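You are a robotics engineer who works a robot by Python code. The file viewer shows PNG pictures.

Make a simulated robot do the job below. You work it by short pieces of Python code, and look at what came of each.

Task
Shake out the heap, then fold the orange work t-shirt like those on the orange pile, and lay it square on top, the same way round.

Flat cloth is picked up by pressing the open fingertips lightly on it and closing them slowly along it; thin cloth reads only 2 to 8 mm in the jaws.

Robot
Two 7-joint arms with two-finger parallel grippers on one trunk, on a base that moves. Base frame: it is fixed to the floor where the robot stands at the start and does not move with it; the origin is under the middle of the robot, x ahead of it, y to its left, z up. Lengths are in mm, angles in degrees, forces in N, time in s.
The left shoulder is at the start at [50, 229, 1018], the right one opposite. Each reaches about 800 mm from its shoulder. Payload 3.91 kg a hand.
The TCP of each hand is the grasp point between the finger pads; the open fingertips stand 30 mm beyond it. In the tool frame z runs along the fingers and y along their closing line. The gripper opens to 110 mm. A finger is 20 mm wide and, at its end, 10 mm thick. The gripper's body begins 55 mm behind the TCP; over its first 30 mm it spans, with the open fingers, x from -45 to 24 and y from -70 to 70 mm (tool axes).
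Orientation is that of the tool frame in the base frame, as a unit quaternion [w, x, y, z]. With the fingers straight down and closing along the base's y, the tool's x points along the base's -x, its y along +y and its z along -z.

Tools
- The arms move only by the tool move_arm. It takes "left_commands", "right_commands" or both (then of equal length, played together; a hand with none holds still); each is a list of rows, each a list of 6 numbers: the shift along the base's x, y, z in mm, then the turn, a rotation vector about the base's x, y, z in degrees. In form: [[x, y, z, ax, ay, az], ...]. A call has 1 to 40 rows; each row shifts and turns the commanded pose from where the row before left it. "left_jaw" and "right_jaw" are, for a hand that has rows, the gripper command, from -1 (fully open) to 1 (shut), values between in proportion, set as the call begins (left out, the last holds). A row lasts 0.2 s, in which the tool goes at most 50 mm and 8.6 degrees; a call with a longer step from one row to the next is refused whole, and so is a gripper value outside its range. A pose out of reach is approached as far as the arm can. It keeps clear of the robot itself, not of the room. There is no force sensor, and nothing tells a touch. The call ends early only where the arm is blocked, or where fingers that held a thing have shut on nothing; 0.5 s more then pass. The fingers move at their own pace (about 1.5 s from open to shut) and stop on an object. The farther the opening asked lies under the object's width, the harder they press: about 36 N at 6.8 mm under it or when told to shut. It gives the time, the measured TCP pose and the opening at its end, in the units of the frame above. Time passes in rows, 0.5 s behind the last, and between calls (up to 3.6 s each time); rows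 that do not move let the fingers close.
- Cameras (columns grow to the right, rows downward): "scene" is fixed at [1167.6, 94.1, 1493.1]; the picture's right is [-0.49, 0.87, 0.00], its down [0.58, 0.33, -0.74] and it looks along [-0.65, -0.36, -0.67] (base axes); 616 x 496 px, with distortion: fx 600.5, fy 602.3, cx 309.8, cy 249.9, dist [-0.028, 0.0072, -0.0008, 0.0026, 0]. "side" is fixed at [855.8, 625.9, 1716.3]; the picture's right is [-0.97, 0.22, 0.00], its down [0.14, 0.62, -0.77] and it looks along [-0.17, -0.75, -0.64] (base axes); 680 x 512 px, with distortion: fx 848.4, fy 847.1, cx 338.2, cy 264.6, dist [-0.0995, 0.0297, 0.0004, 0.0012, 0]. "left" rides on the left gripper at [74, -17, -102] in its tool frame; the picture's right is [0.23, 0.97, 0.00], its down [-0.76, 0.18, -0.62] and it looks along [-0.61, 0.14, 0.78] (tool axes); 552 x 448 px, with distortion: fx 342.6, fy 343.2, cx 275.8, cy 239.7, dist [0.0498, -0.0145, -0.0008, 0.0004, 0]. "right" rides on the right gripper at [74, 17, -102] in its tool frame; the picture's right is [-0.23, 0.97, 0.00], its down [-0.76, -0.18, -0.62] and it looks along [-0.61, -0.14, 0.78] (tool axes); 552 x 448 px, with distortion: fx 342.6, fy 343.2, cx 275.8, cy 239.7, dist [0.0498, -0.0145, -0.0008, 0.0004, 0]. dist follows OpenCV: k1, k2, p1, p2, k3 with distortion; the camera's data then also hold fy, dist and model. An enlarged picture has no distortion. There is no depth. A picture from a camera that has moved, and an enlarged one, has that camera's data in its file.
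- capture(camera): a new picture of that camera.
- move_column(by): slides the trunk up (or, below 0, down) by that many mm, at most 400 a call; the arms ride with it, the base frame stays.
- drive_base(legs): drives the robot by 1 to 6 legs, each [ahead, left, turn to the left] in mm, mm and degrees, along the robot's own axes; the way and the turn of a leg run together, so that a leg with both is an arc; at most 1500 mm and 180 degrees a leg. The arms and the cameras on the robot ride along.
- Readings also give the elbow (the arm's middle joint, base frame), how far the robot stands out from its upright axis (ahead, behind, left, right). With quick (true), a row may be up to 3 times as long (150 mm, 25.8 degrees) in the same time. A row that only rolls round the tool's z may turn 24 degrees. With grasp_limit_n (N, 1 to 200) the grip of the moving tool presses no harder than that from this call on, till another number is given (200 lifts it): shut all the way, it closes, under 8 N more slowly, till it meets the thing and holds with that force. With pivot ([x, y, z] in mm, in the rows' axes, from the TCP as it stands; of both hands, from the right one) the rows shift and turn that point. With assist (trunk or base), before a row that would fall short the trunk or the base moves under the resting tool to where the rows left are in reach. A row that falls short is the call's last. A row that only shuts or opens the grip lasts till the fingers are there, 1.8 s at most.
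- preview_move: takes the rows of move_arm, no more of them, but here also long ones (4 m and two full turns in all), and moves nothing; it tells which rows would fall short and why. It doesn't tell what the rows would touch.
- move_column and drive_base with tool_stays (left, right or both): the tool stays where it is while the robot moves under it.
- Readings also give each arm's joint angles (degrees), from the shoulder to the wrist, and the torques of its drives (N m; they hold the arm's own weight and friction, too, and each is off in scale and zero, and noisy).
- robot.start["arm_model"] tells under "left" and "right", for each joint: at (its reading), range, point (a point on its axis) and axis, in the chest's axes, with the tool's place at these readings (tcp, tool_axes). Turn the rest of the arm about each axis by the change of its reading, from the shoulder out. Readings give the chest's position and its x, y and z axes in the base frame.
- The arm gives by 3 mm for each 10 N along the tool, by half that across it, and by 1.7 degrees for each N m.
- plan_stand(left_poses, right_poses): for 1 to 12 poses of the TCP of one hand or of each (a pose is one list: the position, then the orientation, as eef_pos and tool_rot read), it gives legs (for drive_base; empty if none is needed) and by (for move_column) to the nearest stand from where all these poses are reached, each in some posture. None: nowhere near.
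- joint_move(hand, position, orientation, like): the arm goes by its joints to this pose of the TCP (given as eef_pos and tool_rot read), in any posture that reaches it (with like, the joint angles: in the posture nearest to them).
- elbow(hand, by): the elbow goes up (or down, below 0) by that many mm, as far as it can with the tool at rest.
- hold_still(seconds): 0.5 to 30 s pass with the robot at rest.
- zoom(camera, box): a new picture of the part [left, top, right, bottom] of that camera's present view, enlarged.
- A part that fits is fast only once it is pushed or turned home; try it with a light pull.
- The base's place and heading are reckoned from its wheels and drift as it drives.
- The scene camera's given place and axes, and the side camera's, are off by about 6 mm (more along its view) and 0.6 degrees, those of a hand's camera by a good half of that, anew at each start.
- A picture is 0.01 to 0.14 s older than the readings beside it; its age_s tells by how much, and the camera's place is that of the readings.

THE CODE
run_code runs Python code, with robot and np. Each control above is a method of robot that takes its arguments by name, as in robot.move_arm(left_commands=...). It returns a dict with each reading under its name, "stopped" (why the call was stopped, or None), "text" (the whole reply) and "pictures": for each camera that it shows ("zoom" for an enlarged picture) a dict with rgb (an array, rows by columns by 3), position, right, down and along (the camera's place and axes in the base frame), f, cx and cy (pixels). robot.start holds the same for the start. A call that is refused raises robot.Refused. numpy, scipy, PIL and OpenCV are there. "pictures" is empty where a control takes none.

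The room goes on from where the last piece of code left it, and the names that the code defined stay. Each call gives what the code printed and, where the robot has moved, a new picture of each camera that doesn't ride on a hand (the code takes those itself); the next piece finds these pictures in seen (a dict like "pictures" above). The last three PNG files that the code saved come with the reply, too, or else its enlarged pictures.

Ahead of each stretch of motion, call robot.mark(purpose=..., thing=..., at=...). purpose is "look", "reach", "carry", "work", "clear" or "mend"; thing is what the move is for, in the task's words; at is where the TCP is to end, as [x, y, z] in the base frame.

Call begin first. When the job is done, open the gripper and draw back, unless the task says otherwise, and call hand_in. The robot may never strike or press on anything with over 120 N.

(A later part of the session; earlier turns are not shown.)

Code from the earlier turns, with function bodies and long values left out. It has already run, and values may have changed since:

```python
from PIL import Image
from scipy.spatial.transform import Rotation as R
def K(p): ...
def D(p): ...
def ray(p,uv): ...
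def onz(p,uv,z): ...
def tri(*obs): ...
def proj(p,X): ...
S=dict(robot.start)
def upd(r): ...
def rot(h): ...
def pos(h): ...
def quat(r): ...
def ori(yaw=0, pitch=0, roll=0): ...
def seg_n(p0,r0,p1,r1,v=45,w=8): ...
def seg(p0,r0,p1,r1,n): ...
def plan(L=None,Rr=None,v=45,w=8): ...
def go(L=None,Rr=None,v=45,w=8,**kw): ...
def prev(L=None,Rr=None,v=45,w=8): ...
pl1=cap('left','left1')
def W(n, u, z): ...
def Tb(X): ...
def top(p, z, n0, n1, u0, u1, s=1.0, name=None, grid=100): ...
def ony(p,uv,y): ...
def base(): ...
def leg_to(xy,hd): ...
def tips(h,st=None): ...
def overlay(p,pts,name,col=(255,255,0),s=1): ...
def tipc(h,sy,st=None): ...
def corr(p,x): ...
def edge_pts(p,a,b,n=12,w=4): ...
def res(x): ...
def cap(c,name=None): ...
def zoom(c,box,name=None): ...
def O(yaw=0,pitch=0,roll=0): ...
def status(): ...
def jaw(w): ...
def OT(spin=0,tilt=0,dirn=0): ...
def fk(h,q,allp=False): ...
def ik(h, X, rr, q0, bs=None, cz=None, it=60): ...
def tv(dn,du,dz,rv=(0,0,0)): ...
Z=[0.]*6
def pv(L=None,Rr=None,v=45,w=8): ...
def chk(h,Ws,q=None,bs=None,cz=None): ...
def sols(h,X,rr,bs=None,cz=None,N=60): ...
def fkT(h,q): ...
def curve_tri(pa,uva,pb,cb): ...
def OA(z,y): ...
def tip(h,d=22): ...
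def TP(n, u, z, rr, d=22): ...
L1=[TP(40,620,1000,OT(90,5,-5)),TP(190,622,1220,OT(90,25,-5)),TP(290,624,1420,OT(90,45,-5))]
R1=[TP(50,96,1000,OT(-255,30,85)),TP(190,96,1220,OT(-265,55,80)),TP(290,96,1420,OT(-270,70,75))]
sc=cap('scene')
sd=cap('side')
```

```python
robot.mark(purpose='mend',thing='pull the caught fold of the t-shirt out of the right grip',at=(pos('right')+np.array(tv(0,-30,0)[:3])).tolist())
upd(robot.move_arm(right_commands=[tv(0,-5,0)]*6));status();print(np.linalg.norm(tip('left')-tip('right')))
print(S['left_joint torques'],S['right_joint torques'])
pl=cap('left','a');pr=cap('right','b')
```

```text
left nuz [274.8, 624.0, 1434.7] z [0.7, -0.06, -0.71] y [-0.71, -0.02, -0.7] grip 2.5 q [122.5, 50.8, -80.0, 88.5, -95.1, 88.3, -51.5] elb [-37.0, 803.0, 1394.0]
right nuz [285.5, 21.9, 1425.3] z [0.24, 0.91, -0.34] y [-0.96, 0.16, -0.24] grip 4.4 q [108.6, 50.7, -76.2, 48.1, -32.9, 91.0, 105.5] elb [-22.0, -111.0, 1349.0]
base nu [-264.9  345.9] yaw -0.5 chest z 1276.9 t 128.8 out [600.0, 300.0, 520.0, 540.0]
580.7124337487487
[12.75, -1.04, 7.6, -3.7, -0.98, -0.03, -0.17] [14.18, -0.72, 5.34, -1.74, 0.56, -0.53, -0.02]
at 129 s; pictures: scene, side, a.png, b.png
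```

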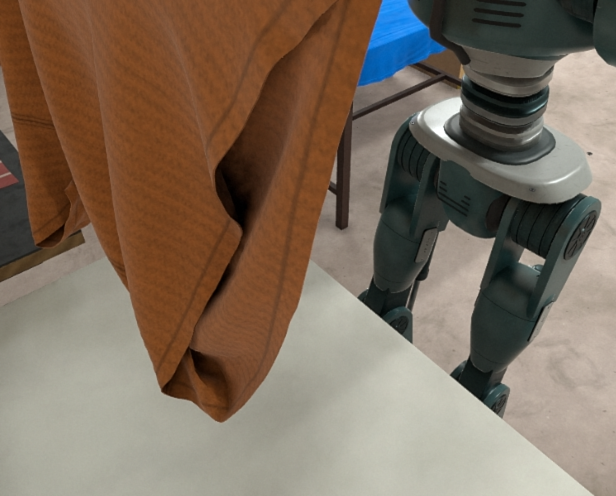

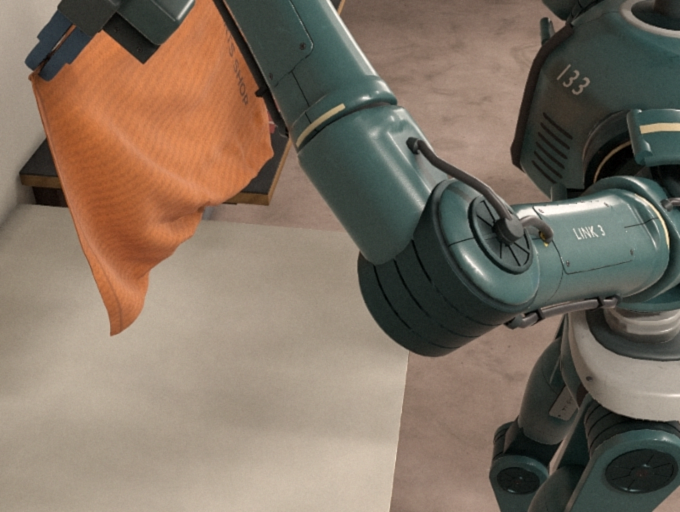

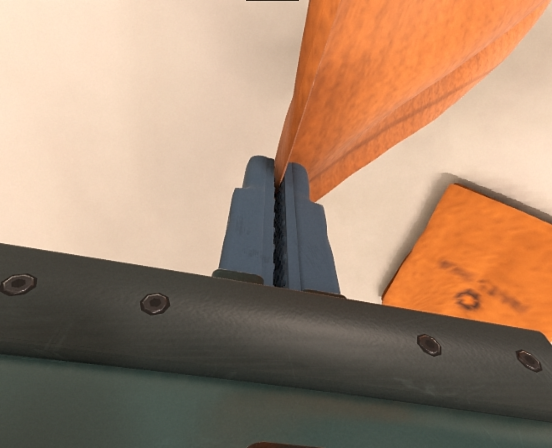

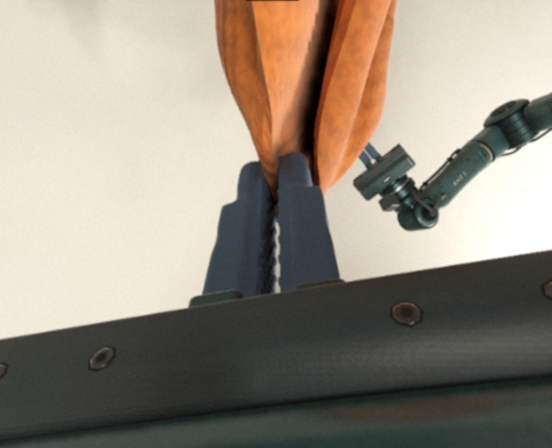

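```python
t0=S['left_joint torques'][1]
for lim in (5,3):
    upd(robot.move_arm(right_commands=[tv(0,-2,0)]*2,grasp_limit_n=lim))
    print(lim,S['right_grip_width'],S['left_joint torques'],S['right_joint torques'])
    if S['left_joint torques'][1]<t0-0.6 or S['right_grip_width']<1 or S['stopped']: break
status();print(np.linalg.norm(tip('left')-tip('right')))
pl=cap('left','a');pr=cap('right','b')
```

```text
5 2.9 [13.03, -2.62, 8.03, -2.64, -0.42, -0.58, -0.15] [13.4, -2.72, 4.94, -0.04, 0.9, -0.52, -0.01]
left nuz [274.9, 625.2, 1434.6] z [0.7, -0.06, -0.71] y [-0.71, -0.02, -0.7] grip 2.5 q [122.5, 50.8, -80.0, 88.5, -95.2, 88.4, -51.5] elb [-37.0, 803.0, 1394.0]
right nuz [286.2, 16.5, 1426.5] z [0.24, 0.91, -0.34] y [-0.96, 0.16, -0.24] grip 2.9 q [108.9, 50.5, -76.2, 46.6, -33.2, 91.9, 105.1] elb [-21.0, -110.0, 1350.0]
base nu [-264.9  345.9] yaw -0.5 chest z 1276.9 t 130.6 out [600.0, 300.0, 520.0, 550.0]
587.495259717271
at 132 s; pictures: scene, side, a.png, b.png
```

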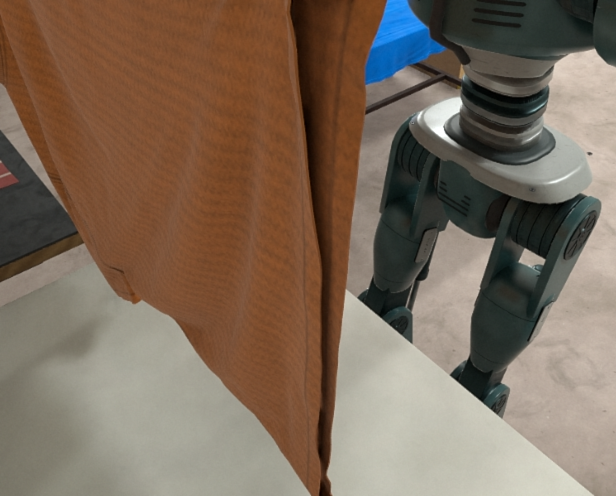

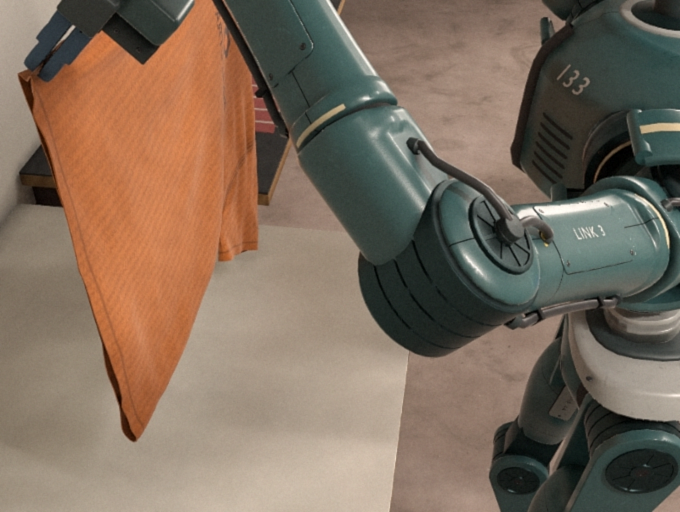

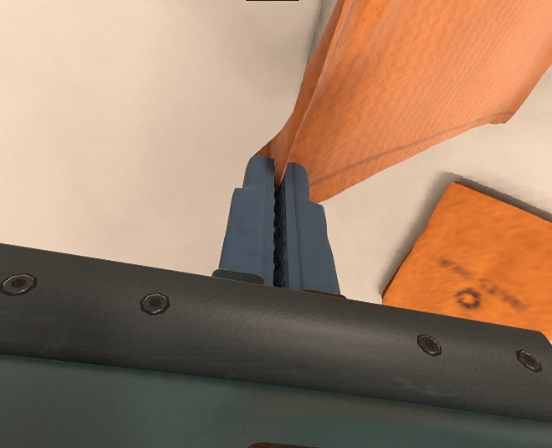

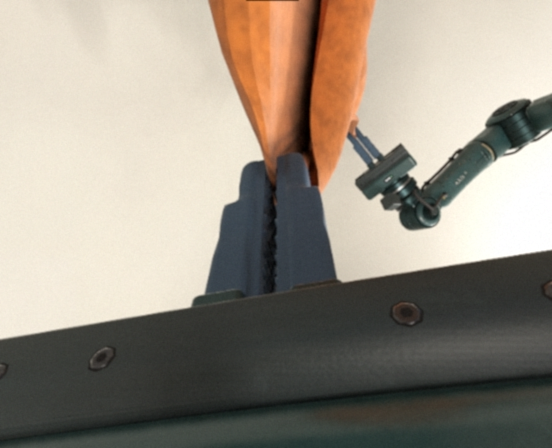

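```python
upd(robot.move_arm(right_commands=[Z],grasp_limit_n=200));status()
sc=cap('scene');sd=cap('side');pl=cap('left')
x,e=tri((sd,(134,441)),(pl,(503,124)));print('hem bottom',Tb(x).round(),e)
for ua,ub in [((135,302),(222,262)),((135,302),(257,248))]:
    x,e=tri((sc,ua),(sd,ub));print('sleeve',Tb(x).round(),e)
zb=zoom('side',[0,0,330,460],'a');zc=zoom('scene',[0,0,260,340],'b')
tl,tr=W(*tip('left')),W(*tip('right'))
line=[tl+(tr-tl)*s for s in np.linspace(0,1,21)]
overlay(cap('right'),line[:-1],'c')
print(tip('left'),tip('right'))
```

```text
left nuz [274.9, 625.2, 1434.6] z [0.7, -0.06, -0.71] y [-0.71, -0.02, -0.7] grip 2.5 q [122.5, 50.8, -80.0, 88.5, -95.2, 88.4, -51.5] elb [-37.0, 802.0, 1393.0]
right nuz [286.5, 16.7, 1426.2] z [0.24, 0.91, -0.34] y [-0.96, 0.16, -0.24] grip 2.5 q [108.9, 50.5, -76.2, 46.6, -33.2, 91.9, 105.1] elb [-21.0, -110.0, 1350.0]
base nu [-264.9  345.9] yaw -0.5 chest z 1276.9 t 133.3 out [600.0, 300.0, 520.0, 550.0]
hem bottom [299. 620. 944.] [5.2, 5.2]
sleeve [299. 217. 883.] [0.8, 0.8]
sleeve [274. 132. 822.] [19.0, 19.0]
[ 290.37509489  623.92330004 1418.99735995] [ 291.82488041   36.61929783 1418.66050446]
at 134 s; pictures: scene, side, a.png, b.png, c.png
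```

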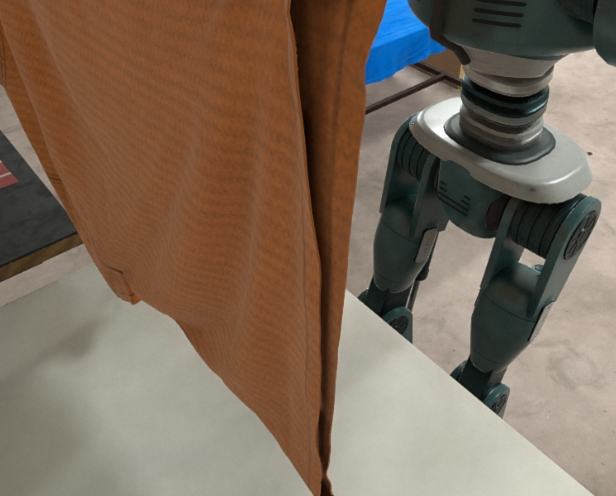

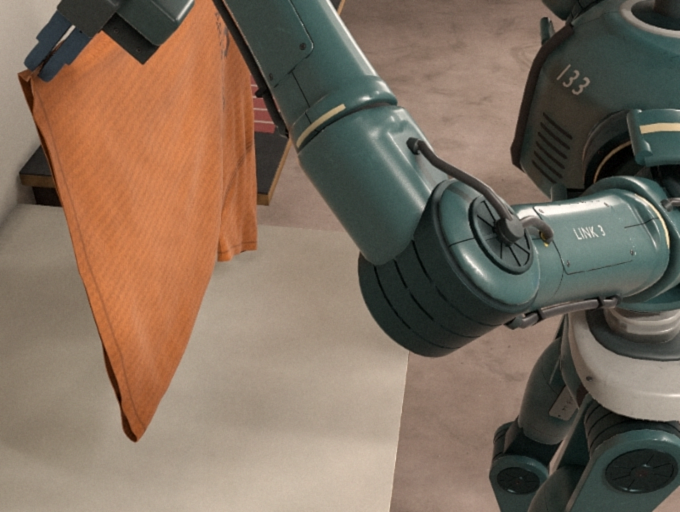

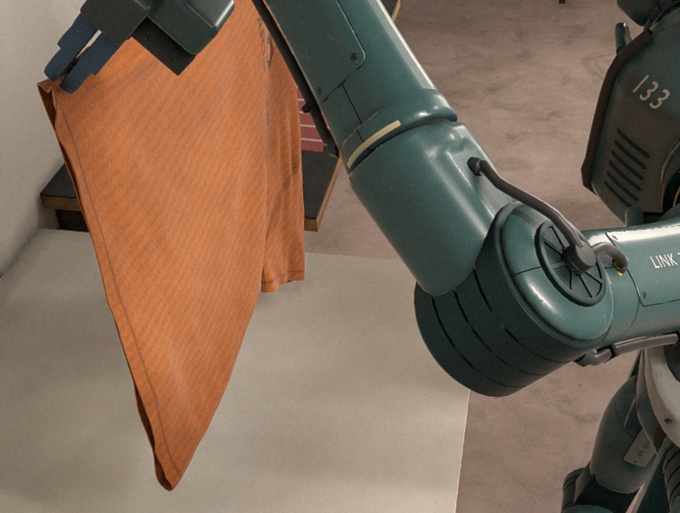

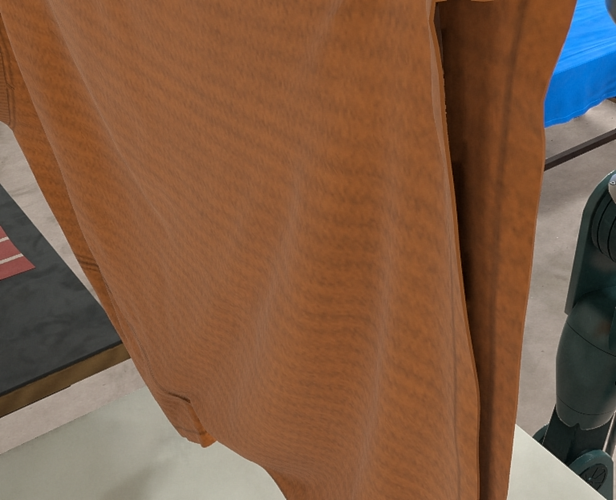

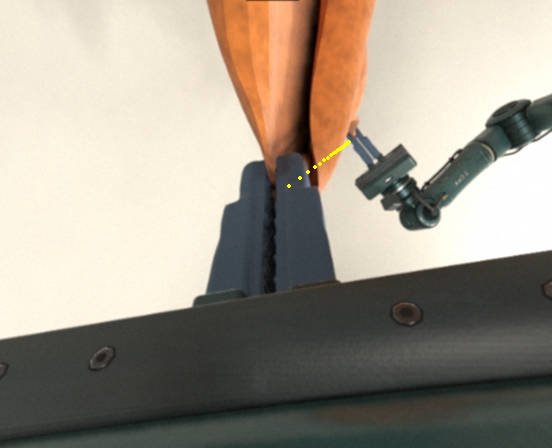

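```python
zp=zoom('left',[370,160,552,340],'a')
for nm,ua,ub in [('corner',(107,33),(456,184)),('logo',(230,79),(468,299))]:
    x,e=tri((pl1,ua),(pl,ub));print(nm,Tb(x).round(),e)
print(Tb(pl1['position']),Tb(pl['position']))
x,e=tri((pl1,(230,79)),(pl,(468,299)));zp_=x[2]
A=top(pl1,zp_,0,450,620,1120,1.3,grid=50);B=top(pl,zp_,0,450,620,1120,1.3,grid=50)
im=Image.new('RGB',(A.width*2,A.height));im.paste(A,(0,0));im.paste(B,(A.width,0));im.save('b.png')
```

```text
corner [335. 745. 829.] [4.4, 4.4]
logo [205. 931. 831.] [4.4, 4.4]
[-271.00413705  539.88091993 1295.2       ] [ 214.03333252  557.34325381 1523.2       ]
at 134 s; pictures: a.png, b.png
```

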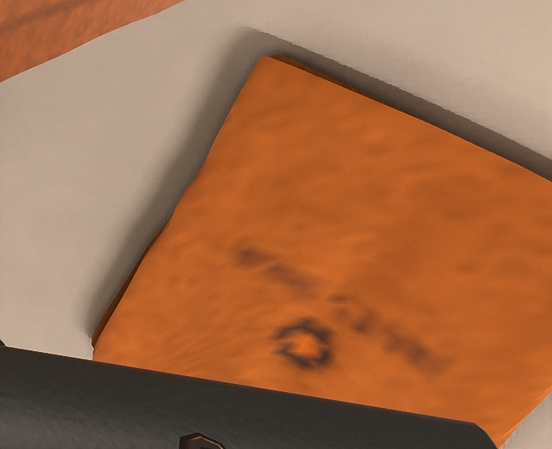

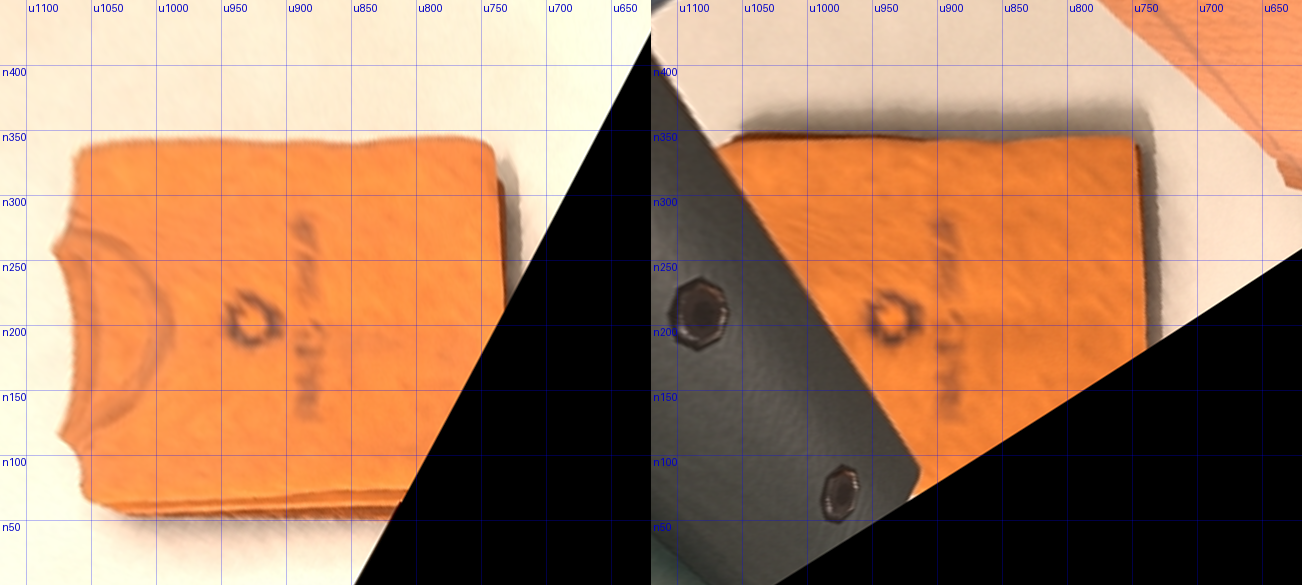

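```python
UL,UR=676,72
L0=[TP(522,UL,1415,OT(90,70,-5))];R0=[TP(528,UR,1365,OT(-270,80,30))]
L2=[TP(280,UL,1175,OT(90,42,-5)),TP(40,UL,1005,OT(90,12,-5)),TP(-62,UL,935,OT(90,5,-5)),TP(-105,UL,818,OT(90,5,-5))]
R2=[TP(300,UR,1130,OT(-270,62,60)),TP(80,UR,975,OT(-270,50,85)),TP(-10,UR,925,OT(-270,50,88)),TP(-50,UR,818,OT(-270,50,88))]
chk('left',L0+L2);chk('right',R0+R2)
t=robot.preview_move(**plan(L0+L2,R0+R2,v=42))['text'];print(t)
```

```text
left [ 501.  678. 1423.] [ 107.   31.  -78.   39. -102.   45.  -80.] err 0.0 elb [  51.  715. 1363.]
left [ 265.  677. 1191.] [  98.   73.  -89.  112. -110.   63.  -45.] err 0.0 elb [-102.  864. 1292.]
left [  35.  676. 1027.] [  85.   95. -102.  141. -112.   71.  -40.] err 0.0 elb [-215.  885. 1273.]
left [-64. 676. 957.] [  76.  100. -116.  141. -121.   60.  -42.] err 23.1 elb [-246.  883. 1277.]
left [-107.  676.  840.] [  53.   85. -125.  132. -161.   47.  -10.] err 0.5 elb [-182.  882. 1242.]
right [ 509.   61. 1369.] [ 99.  30. -77.  33. -52.  38.  73.] err 0.2 elb [  57.  -22. 1323.]
right [ 290.   55. 1140.] [ 79.  67. -83.  86. -40.  47.  83.] err 0.1 elb [ -84. -163. 1252.]
right [ 79.  55. 989.] [ 65.  85. -95. 109. -43.  49.  81.] err 0.1 elb [-178. -191. 1255.]
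right [-11.  55. 939.] [  56.   91. -103.  115.  -41.   41.   68.] err 0.4 elb [-211. -194. 1265.]
right [-51.  55. 832.] [  44.   79. -109.  102.  -22.   32.   40.] err 0.0 elb [-170. -185. 1216.]
left hand would fall short: row 24, 25 (row 24: joint 4 at its end (1 is at the shoulder); short by 28.0 mm and 1.0 degrees; another posture of the arm reaches the last pose; with assist the robot looks for a place from which the rows are in reach)
at 134 s; pictures: scene, side
```

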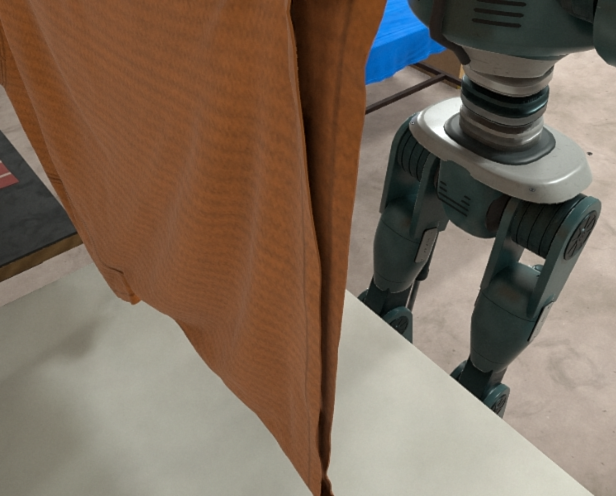

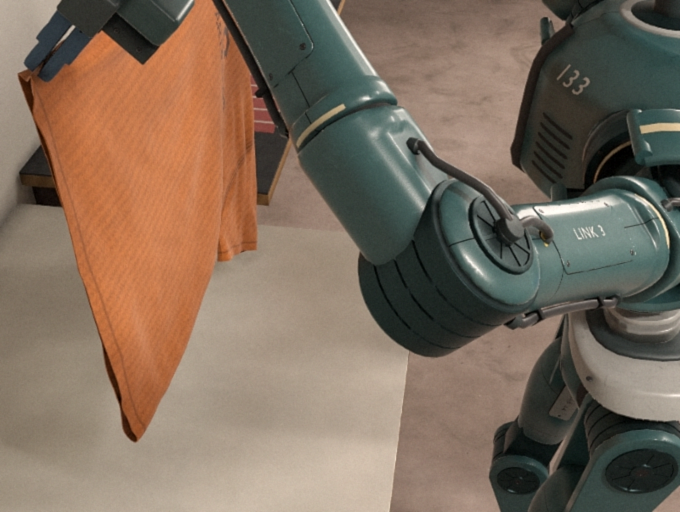

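```python
def spread(c):
    o=[];cur={h:[pos(h),rot(h)] for h in('left','right')}
    for i in range(len(c['left_commands'])):
        for h in cur:
            r_=np.array(c[h+'_commands'][i]);cur[h]=[cur[h][0]+r_[:3],R.from_rotvec(np.radians(r_[3:]))*cur[h][1]]
        o.append(round(float(np.linalg.norm(cur['left'][0]+cur['left'][1].apply([0,0,22])-cur['right'][0]-cur['right'][1].apply([0,0,22])))))
    return o
L2=[TP(280,UL,1175,OT(90,42,-10)),TP(40,UL,1000,OT(90,22,-60)),TP(-62,UL-1,925,OT(90,24,-90)),TP(-105,UL-1,818,OT(90,15,-90))]
chk('left',L0+L2);print(spread(plan(L0+L2,R0+R2,v=42)))
t=robot.preview_move(**plan(L0+L2,R0+R2,v=42))['text'];print(t)
if t.startswith('every'):
    robot.mark(purpose='carry',thing='lay the t-shirt out face down on the table',at=L2[-1][0].tolist())
    go(L0,R0,v=32);status();print(S['left_joint torques'],S['right_joint torques'])
    pl=cap('left','a');pr=cap('right','b')
```

```text
left [ 501.  678. 1423.] [ 107.   31.  -78.   39. -102.   45.  -80.] err 0.0 elb [  51.  715. 1363.]
left [ 266.  679. 1191.] [  97.   74.  -88.  111. -106.   61.  -48.] err 0.5 elb [-107.  866. 1290.]
left [  36.  683. 1020.] [  82.  102. -101.  132.  -90.   56.  -63.] err 0.0 elb [-254.  882. 1279.]
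left [-62. 684. 945.] [  73.  107. -115.  131.  -88.   47.  -75.] err 0.0 elb [-280.  877. 1289.]
left [-105.  681.  839.] [  66.   91. -133.  125. -128.   29.  -42.] err 0.1 elb [-206.  885. 1260.]
[589, 592, 594, 597, 600, 603, 606, 606, 606, 606, 606, 606, 606, 606, 606, 606, 606, 605, 605, 605, 606, 606, 605, 605, 605, 605, 605, 606]
every row is in reach
left nuz [502.4, 677.4, 1422.4] z [0.94, -0.08, -0.34] y [-0.35, -0.06, -0.94] grip 2.5 q [107.2, 30.1, -77.3, 37.9, -102.0, 45.0, -81.0] elb [51.0, 712.0, 1365.0]
right nuz [510.1, 61.2, 1367.5] z [0.85, 0.49, -0.18] y [-0.38, 0.36, -0.85] grip 2.5 q [98.3, 28.6, -75.0, 30.3, -52.5, 39.3, 71.3] elb [58.0, -16.0, 1324.0]
base nu [-264.8  345.9] yaw -0.5 chest z 1278.3 t 135.8 out [810.0, 300.0, 430.0, 440.0]
[19.91, 0.5, 6.09, 0.14, -0.27, -1.15, -0.13] [18.39, 0.86, 4.4, -0.09, 0.38, -0.84, -0.04]
at 138 s; pictures: scene, side, a.png, b.png
```

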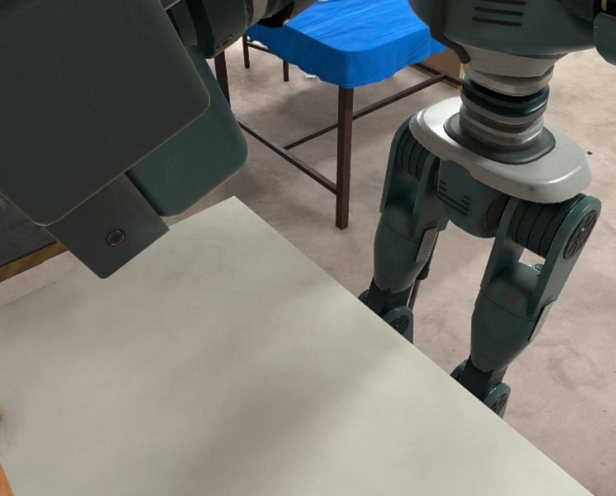

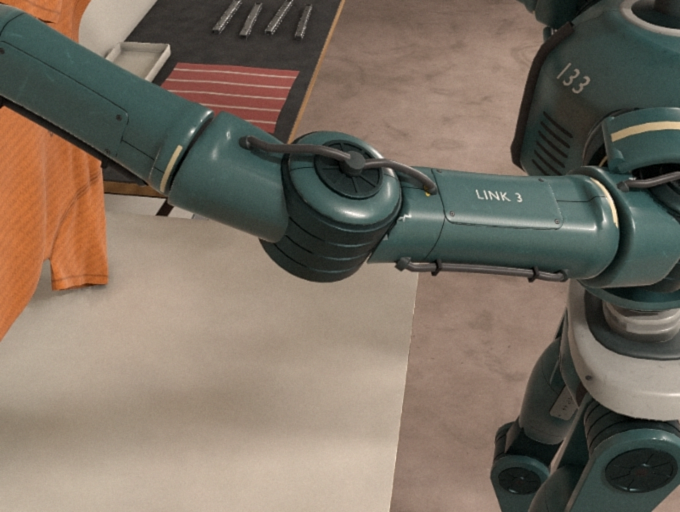

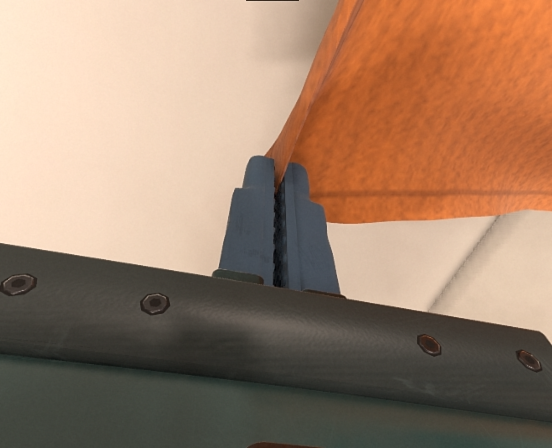

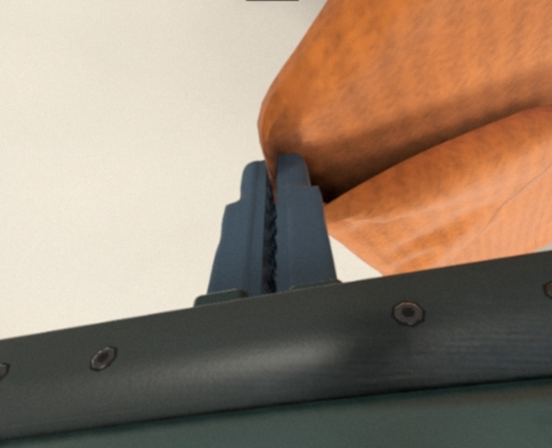

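```python
go(L2[:3],R2[:3],v=[42,42,36]);status()
pl=cap('left','a');pr=cap('right','b')
sc=cap('scene');top(sc,800,-150,600,-50,750,1.1,'c')
```

```text
left nuz [-63.7, 685.3, 946.2] z [0.0, -0.41, -0.91] y [-1.0, -0.01, -0.0] grip 2.5 q [73.8, 106.7, -115.3, 131.5, -88.4, 47.2, -74.9] elb [-284.0, 879.0, 1289.0]
right nuz [-11.7, 54.7, 940.6] z [0.03, 0.76, -0.64] y [-1.0, 0.02, -0.03] grip 2.5 q [57.3, 91.4, -103.7, 115.2, -40.6, 41.4, 67.3] elb [-213.0, -192.0, 1267.0]
base nu [-264.9  345.9] yaw -0.5 chest z 1277.6 t 143.3 out [310.0, 300.0, 600.0, 600.0]
at 146 s; pictures: scene, side, a.png, b.png, c.png
```

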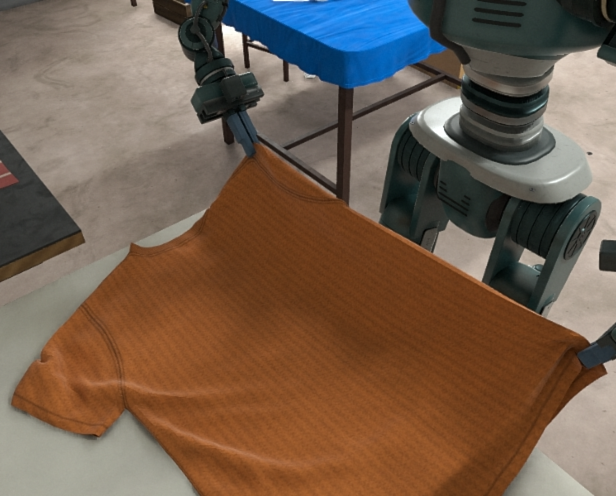

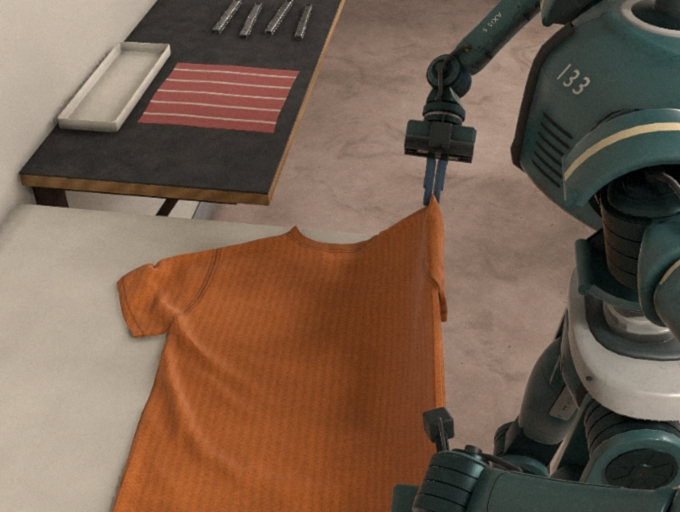

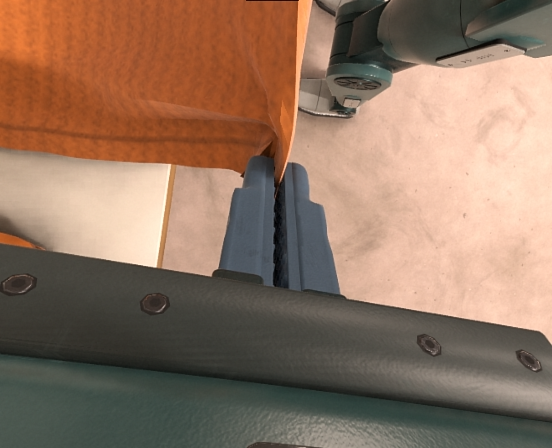

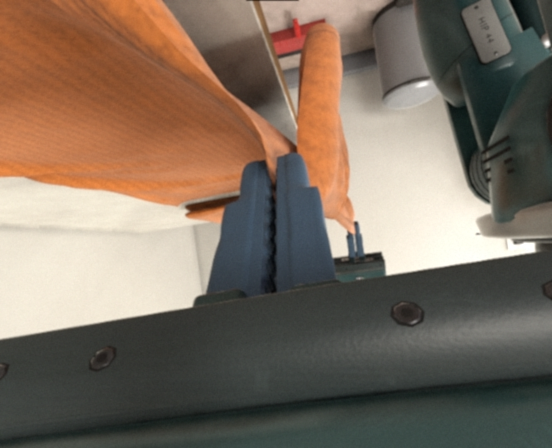

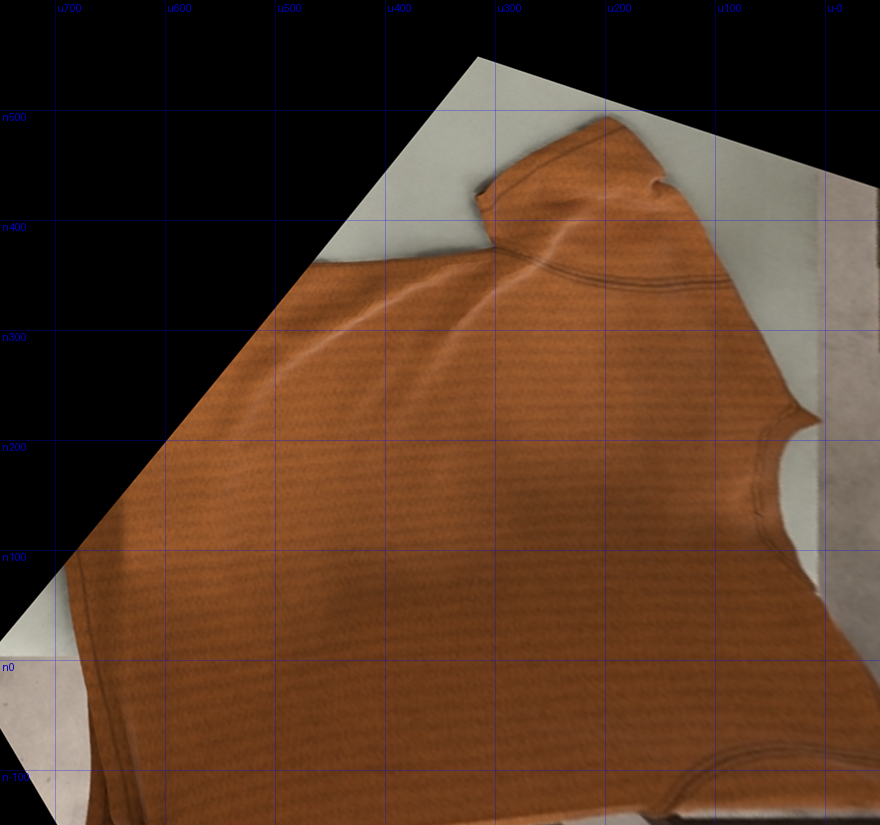

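```python
sd=cap('side');top(sd,800,-150,600,-50,750,1.1,'c')
L3=[TP(-62,676,895,OT(90,22,-95)),TP(-10,677,885,OT(90,22,-115)),TP(35,678,855,OT(90,22,-135)),TP(60,678,816,OT(90,24,-150))]
R3=[TP(15,76,925,OT(-270,48,88)),TP(75,80,910,OT(-275,44,88)),TP(130,83,870,OT(-283,40,88)),TP(165,85,822,OT(-290,35,88))]
chk('left',L3);chk('right',R3);print(spread(plan(L3,R3,v=25)))
t=robot.preview_move(**plan(L3,R3,v=25))['text'];print(t)
```

```text
left [-61. 684. 915.] [  72.  101. -119.  128.  -93.   44.  -71.] err 0.0 elb [-251.  883. 1281.]
left [ -7. 684. 905.] [  75.   87. -116.  117.  -85.   53.  -68.] err 0.0 elb [-178.  883. 1260.]
left [ 41. 684. 875.] [  74.   72. -116.  103.  -80.   58.  -67.] err 0.0 elb [-105.  863. 1239.]
left [ 68. 682. 836.] [  71.   61. -116.   89.  -76.   60.  -69.] err 0.0 elb [ -54.  834. 1215.]
right [ 14.  60. 940.] [  59.   88. -102.  114.  -45.   41.   75.] err 0.0 elb [-195. -193. 1257.]
right [ 74.  65. 926.] [  62.   78. -100.  105.  -51.   43.   89.] err 0.0 elb [-147. -183. 1235.]
right [130.  69. 887.] [  63.   66. -101.   92.  -53.   44.   98.] err 0.3 elb [ -94. -160. 1209.]
right [165.  72. 840.] [  62.   56. -103.   79.  -54.   42.  106.] err 0.2 elb [ -53. -131. 1185.]
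[606, 606, 605, 604, 604, 603, 603, 603, 603, 602, 602]
every row is in reach
at 146 s; pictures: scene, side, c.png
```

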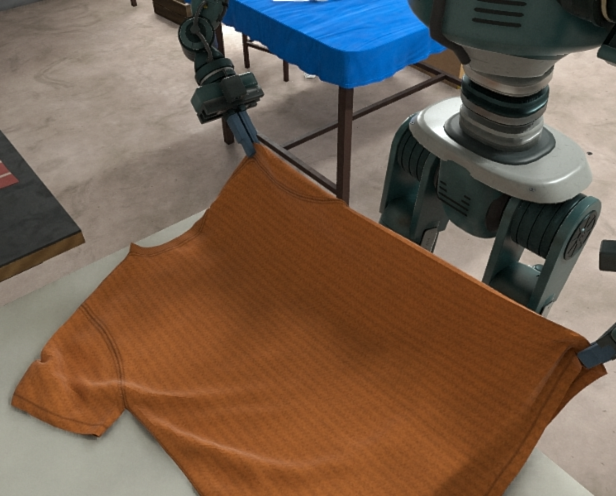

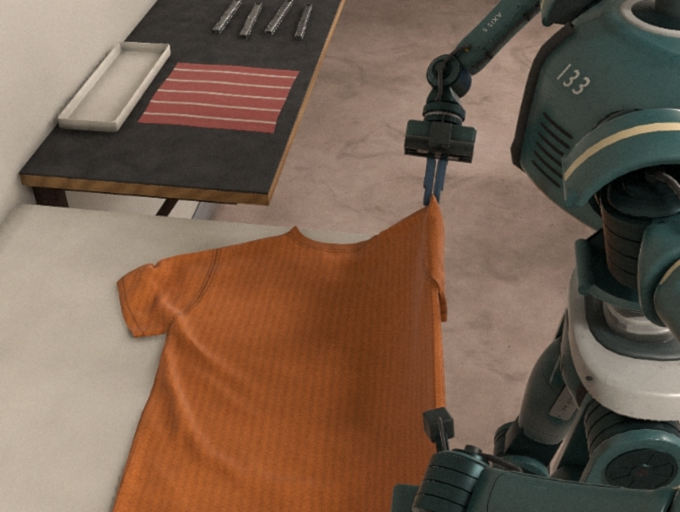

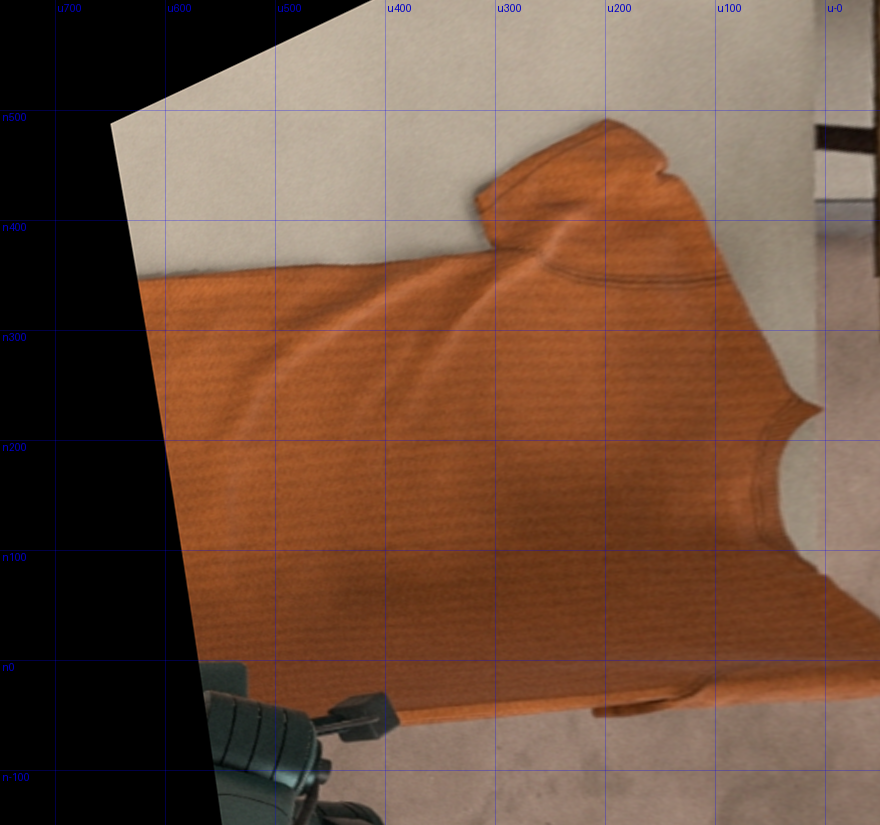

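```python
L3=[TP(-66,676,895,OT(90,22,-95)),TP(-20,677,885,OT(90,22,-115)),TP(22,678,855,OT(90,22,-135)),TP(46,678,816,OT(90,24,-150))]
R3=[TP(15,76,925,OT(-270,48,88)),TP(75,80,910,OT(-275,44,88)),TP(130,84,870,OT(-283,40,88)),TP(165,87,822,OT(-290,35,88))]
robot.mark(purpose='work',thing='fold the near side of the t-shirt over',at=L3[-1][0].tolist())
go(L3,R3,v=25);status()
pl=cap('left','a')
sc=cap('scene');top(sc,805,-100,550,-50,750,1.1,'b');sd=cap('side');top(sd,805,-100,550,-50,750,1.1,'c')
```

```text
left nuz [54.8, 681.8, 837.7] z [-0.35, -0.2, -0.91] y [-0.93, 0.04, 0.35] grip 2.5 q [71.3, 61.6, -117.0, 91.6, -77.6, 59.7, -67.7] elb [-61.0, 839.0, 1217.0]
right nuz [164.4, 74.7, 839.8] z [0.02, 0.58, -0.82] y [-0.94, 0.28, 0.18] grip 2.5 q [63.1, 55.2, -105.0, 78.3, -52.0, 42.4, 103.9] elb [-51.0, -126.0, 1186.0]
base nu [-264.9  345.9] yaw -0.5 chest z 1278.1 t 148.2 out [500.0, 300.0, 560.0, 540.0]
at 148 s; pictures: scene, side, a.png, b.png, c.png
```

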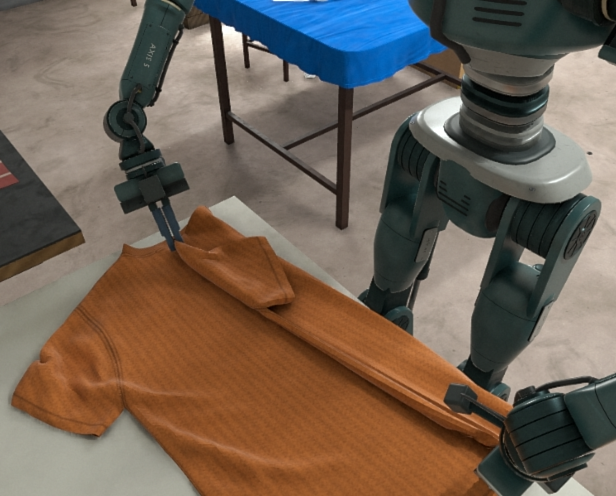

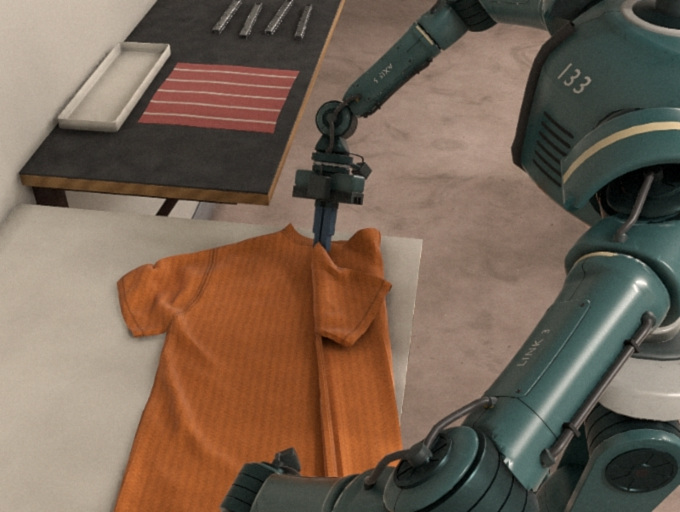

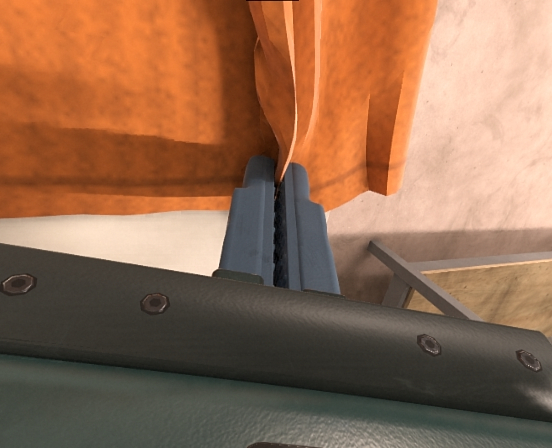

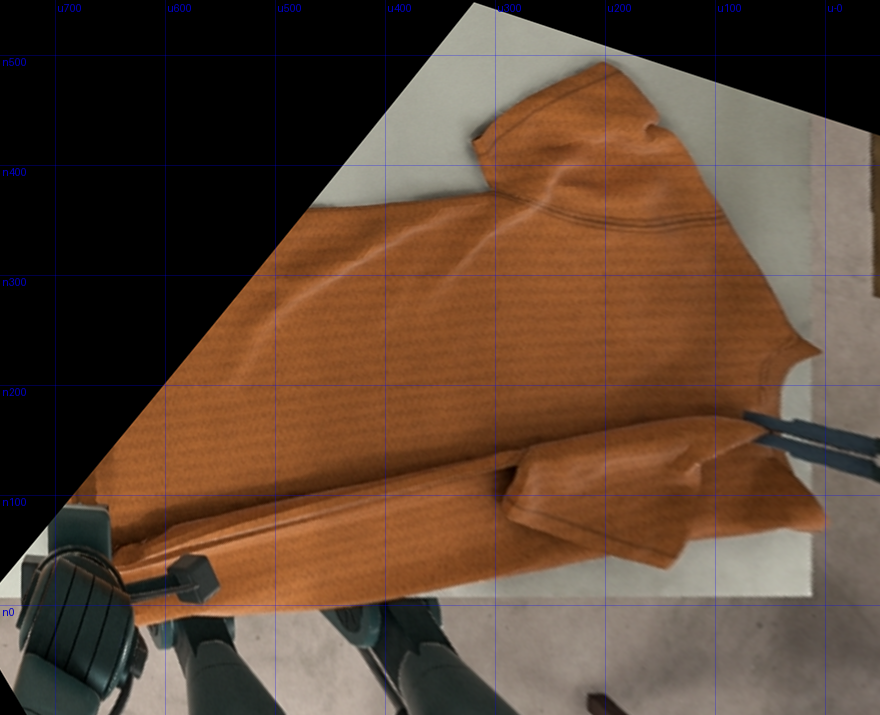

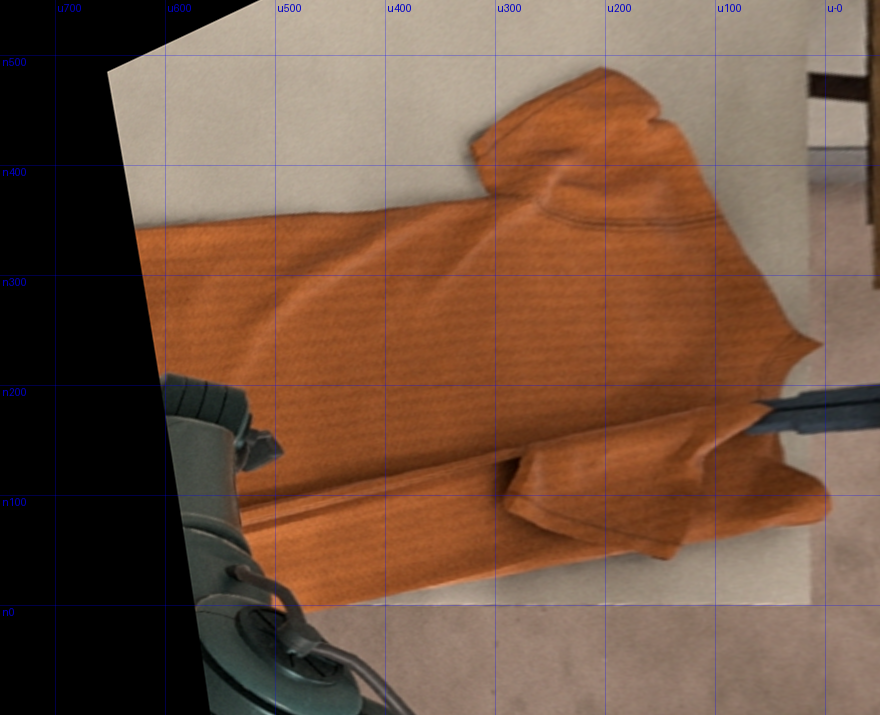

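```python
za=zoom('scene',[165,190,315,325],'a');zb=zoom('side',[295,215,425,360],'b')
sc=cap('scene');sd=cap('side')
for nm,ua,ub in [('tip',(265,237),(391,284)),('low corner',(293,300),(349,346)),('fold top',(203,207),(374,229))]:
    x,e=tri((sc,ua),(sd,ub));print(nm,Tb(x).round(),e)
pl=cap('left');top(pl,805,-100,200,500,750,2.5,'c',grid=25)
```

```text
tip [ 41. 159. 819.] [0.9, 0.9]
low corner [ 89. 298. 811.] [0.0, 0.0]
fold top [ 84.  31. 828.] [1.4, 1.4]
at 148 s; pictures: a.png, b.png, c.png
```

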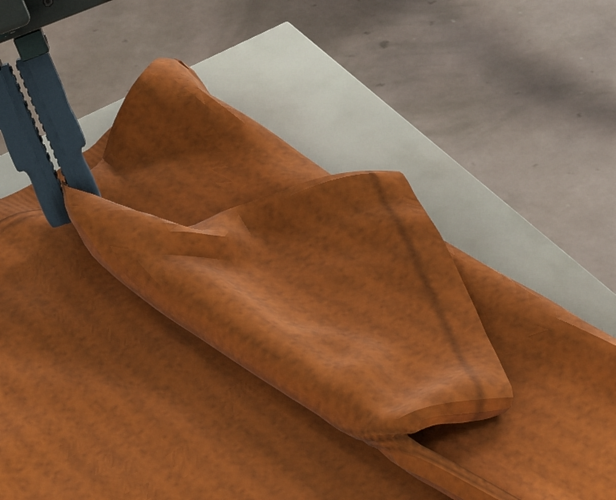

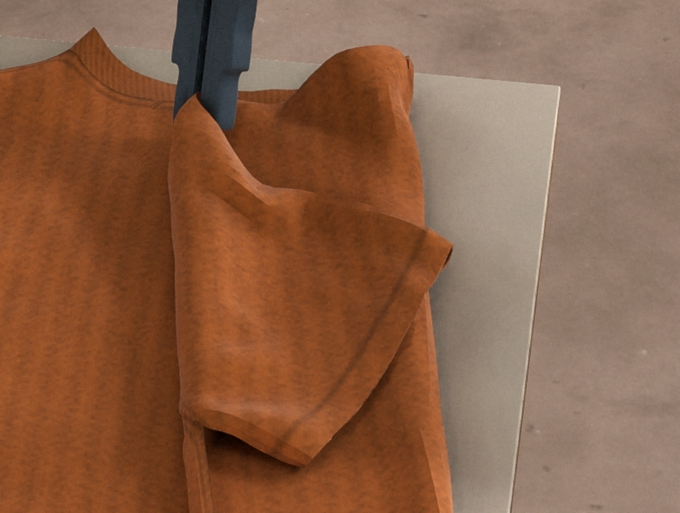

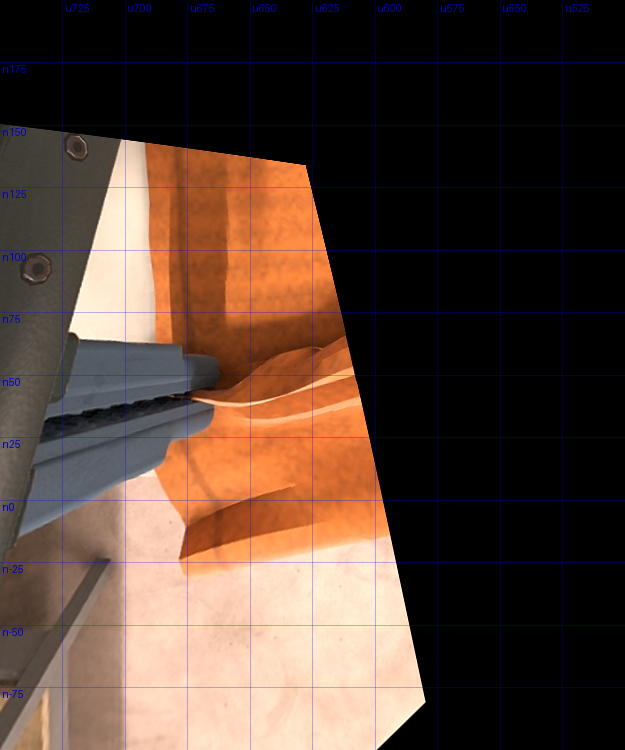

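```python
R4=[TP(135,80,835,OT(-288,35,88)),TP(108,76,822,OT(-285,35,88))]
robot.mark(purpose='work',thing='fold the near side of the t-shirt over',at=R4[-1][0].tolist())
go(Rr=R4,v=20)
Rs=OT(-180,22,0)
robot.mark(purpose='reach',thing='near sleeve of the t-shirt',at=TP(12,180,805,Rs)[0].tolist())
R5=[TP(106,55,870,OT(-280,32,85)),TP(60,110,905,OT(-230,22,45)),TP(0,178,880,Rs)]
chk('right',R5+[TP(12,180,805,Rs)])
c=plan(Rr=R5[:1],v=30);c['right_commands']=[Z]*2+c['right_commands']
upd(robot.move_arm(**c,right_jaw=jaw(32)))
go(Rr=R5[1:],v=35,right_jaw=jaw(72));status()
pr=cap('right','a');sc=cap('scene');top(sc,805,-100,350,-50,450,1.6,'b',grid=50);sd=cap('side');top(sd,805,-100,350,-50,450,1.6,'c',grid=50)
```

```text
right [105.  43. 889.] [  70.   72. -109.  100.  -65.   40.  105.] err 0.1 elb [-114. -173. 1231.]
right [ 54. 104. 925.] [  75.   74. -116.  131. -133.   44.  121.] err 0.0 elb [-125. -178. 1243.]
right [ -8. 178. 900.] [  78.   39. -137.  139. -161.   77.  122.] err 0.4 elb [  23.  -70. 1213.]
right [  4. 180. 825.] [  76.   27. -144.  124. -161.   67.  130.] err 9.7 elb [  51.  -18. 1195.]
left nuz [55.0, 681.7, 837.7] z [-0.36, -0.2, -0.91] y [-0.93, 0.04, 0.36] grip 2.5 q [71.4, 61.6, -116.9, 91.7, -77.5, 60.0, -67.6] elb [-61.0, 839.0, 1217.0]
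right nuz [-7.0, 179.1, 899.6] z [0.37, 0.0, -0.93] y [0.01, -1.0, 0.0] grip 72.4 q [68.4, 45.9, -125.5, 138.6, -162.0, 79.1, 110.7] elb [-13.0, -95.0, 1183.0]
base nu [-264.9  345.9] yaw -0.5 chest z 1276.7 t 155.2 out [440.0, 300.0, 560.0, 510.0]
at 155 s; pictures: scene, side, a.png, b.png, c.png
```

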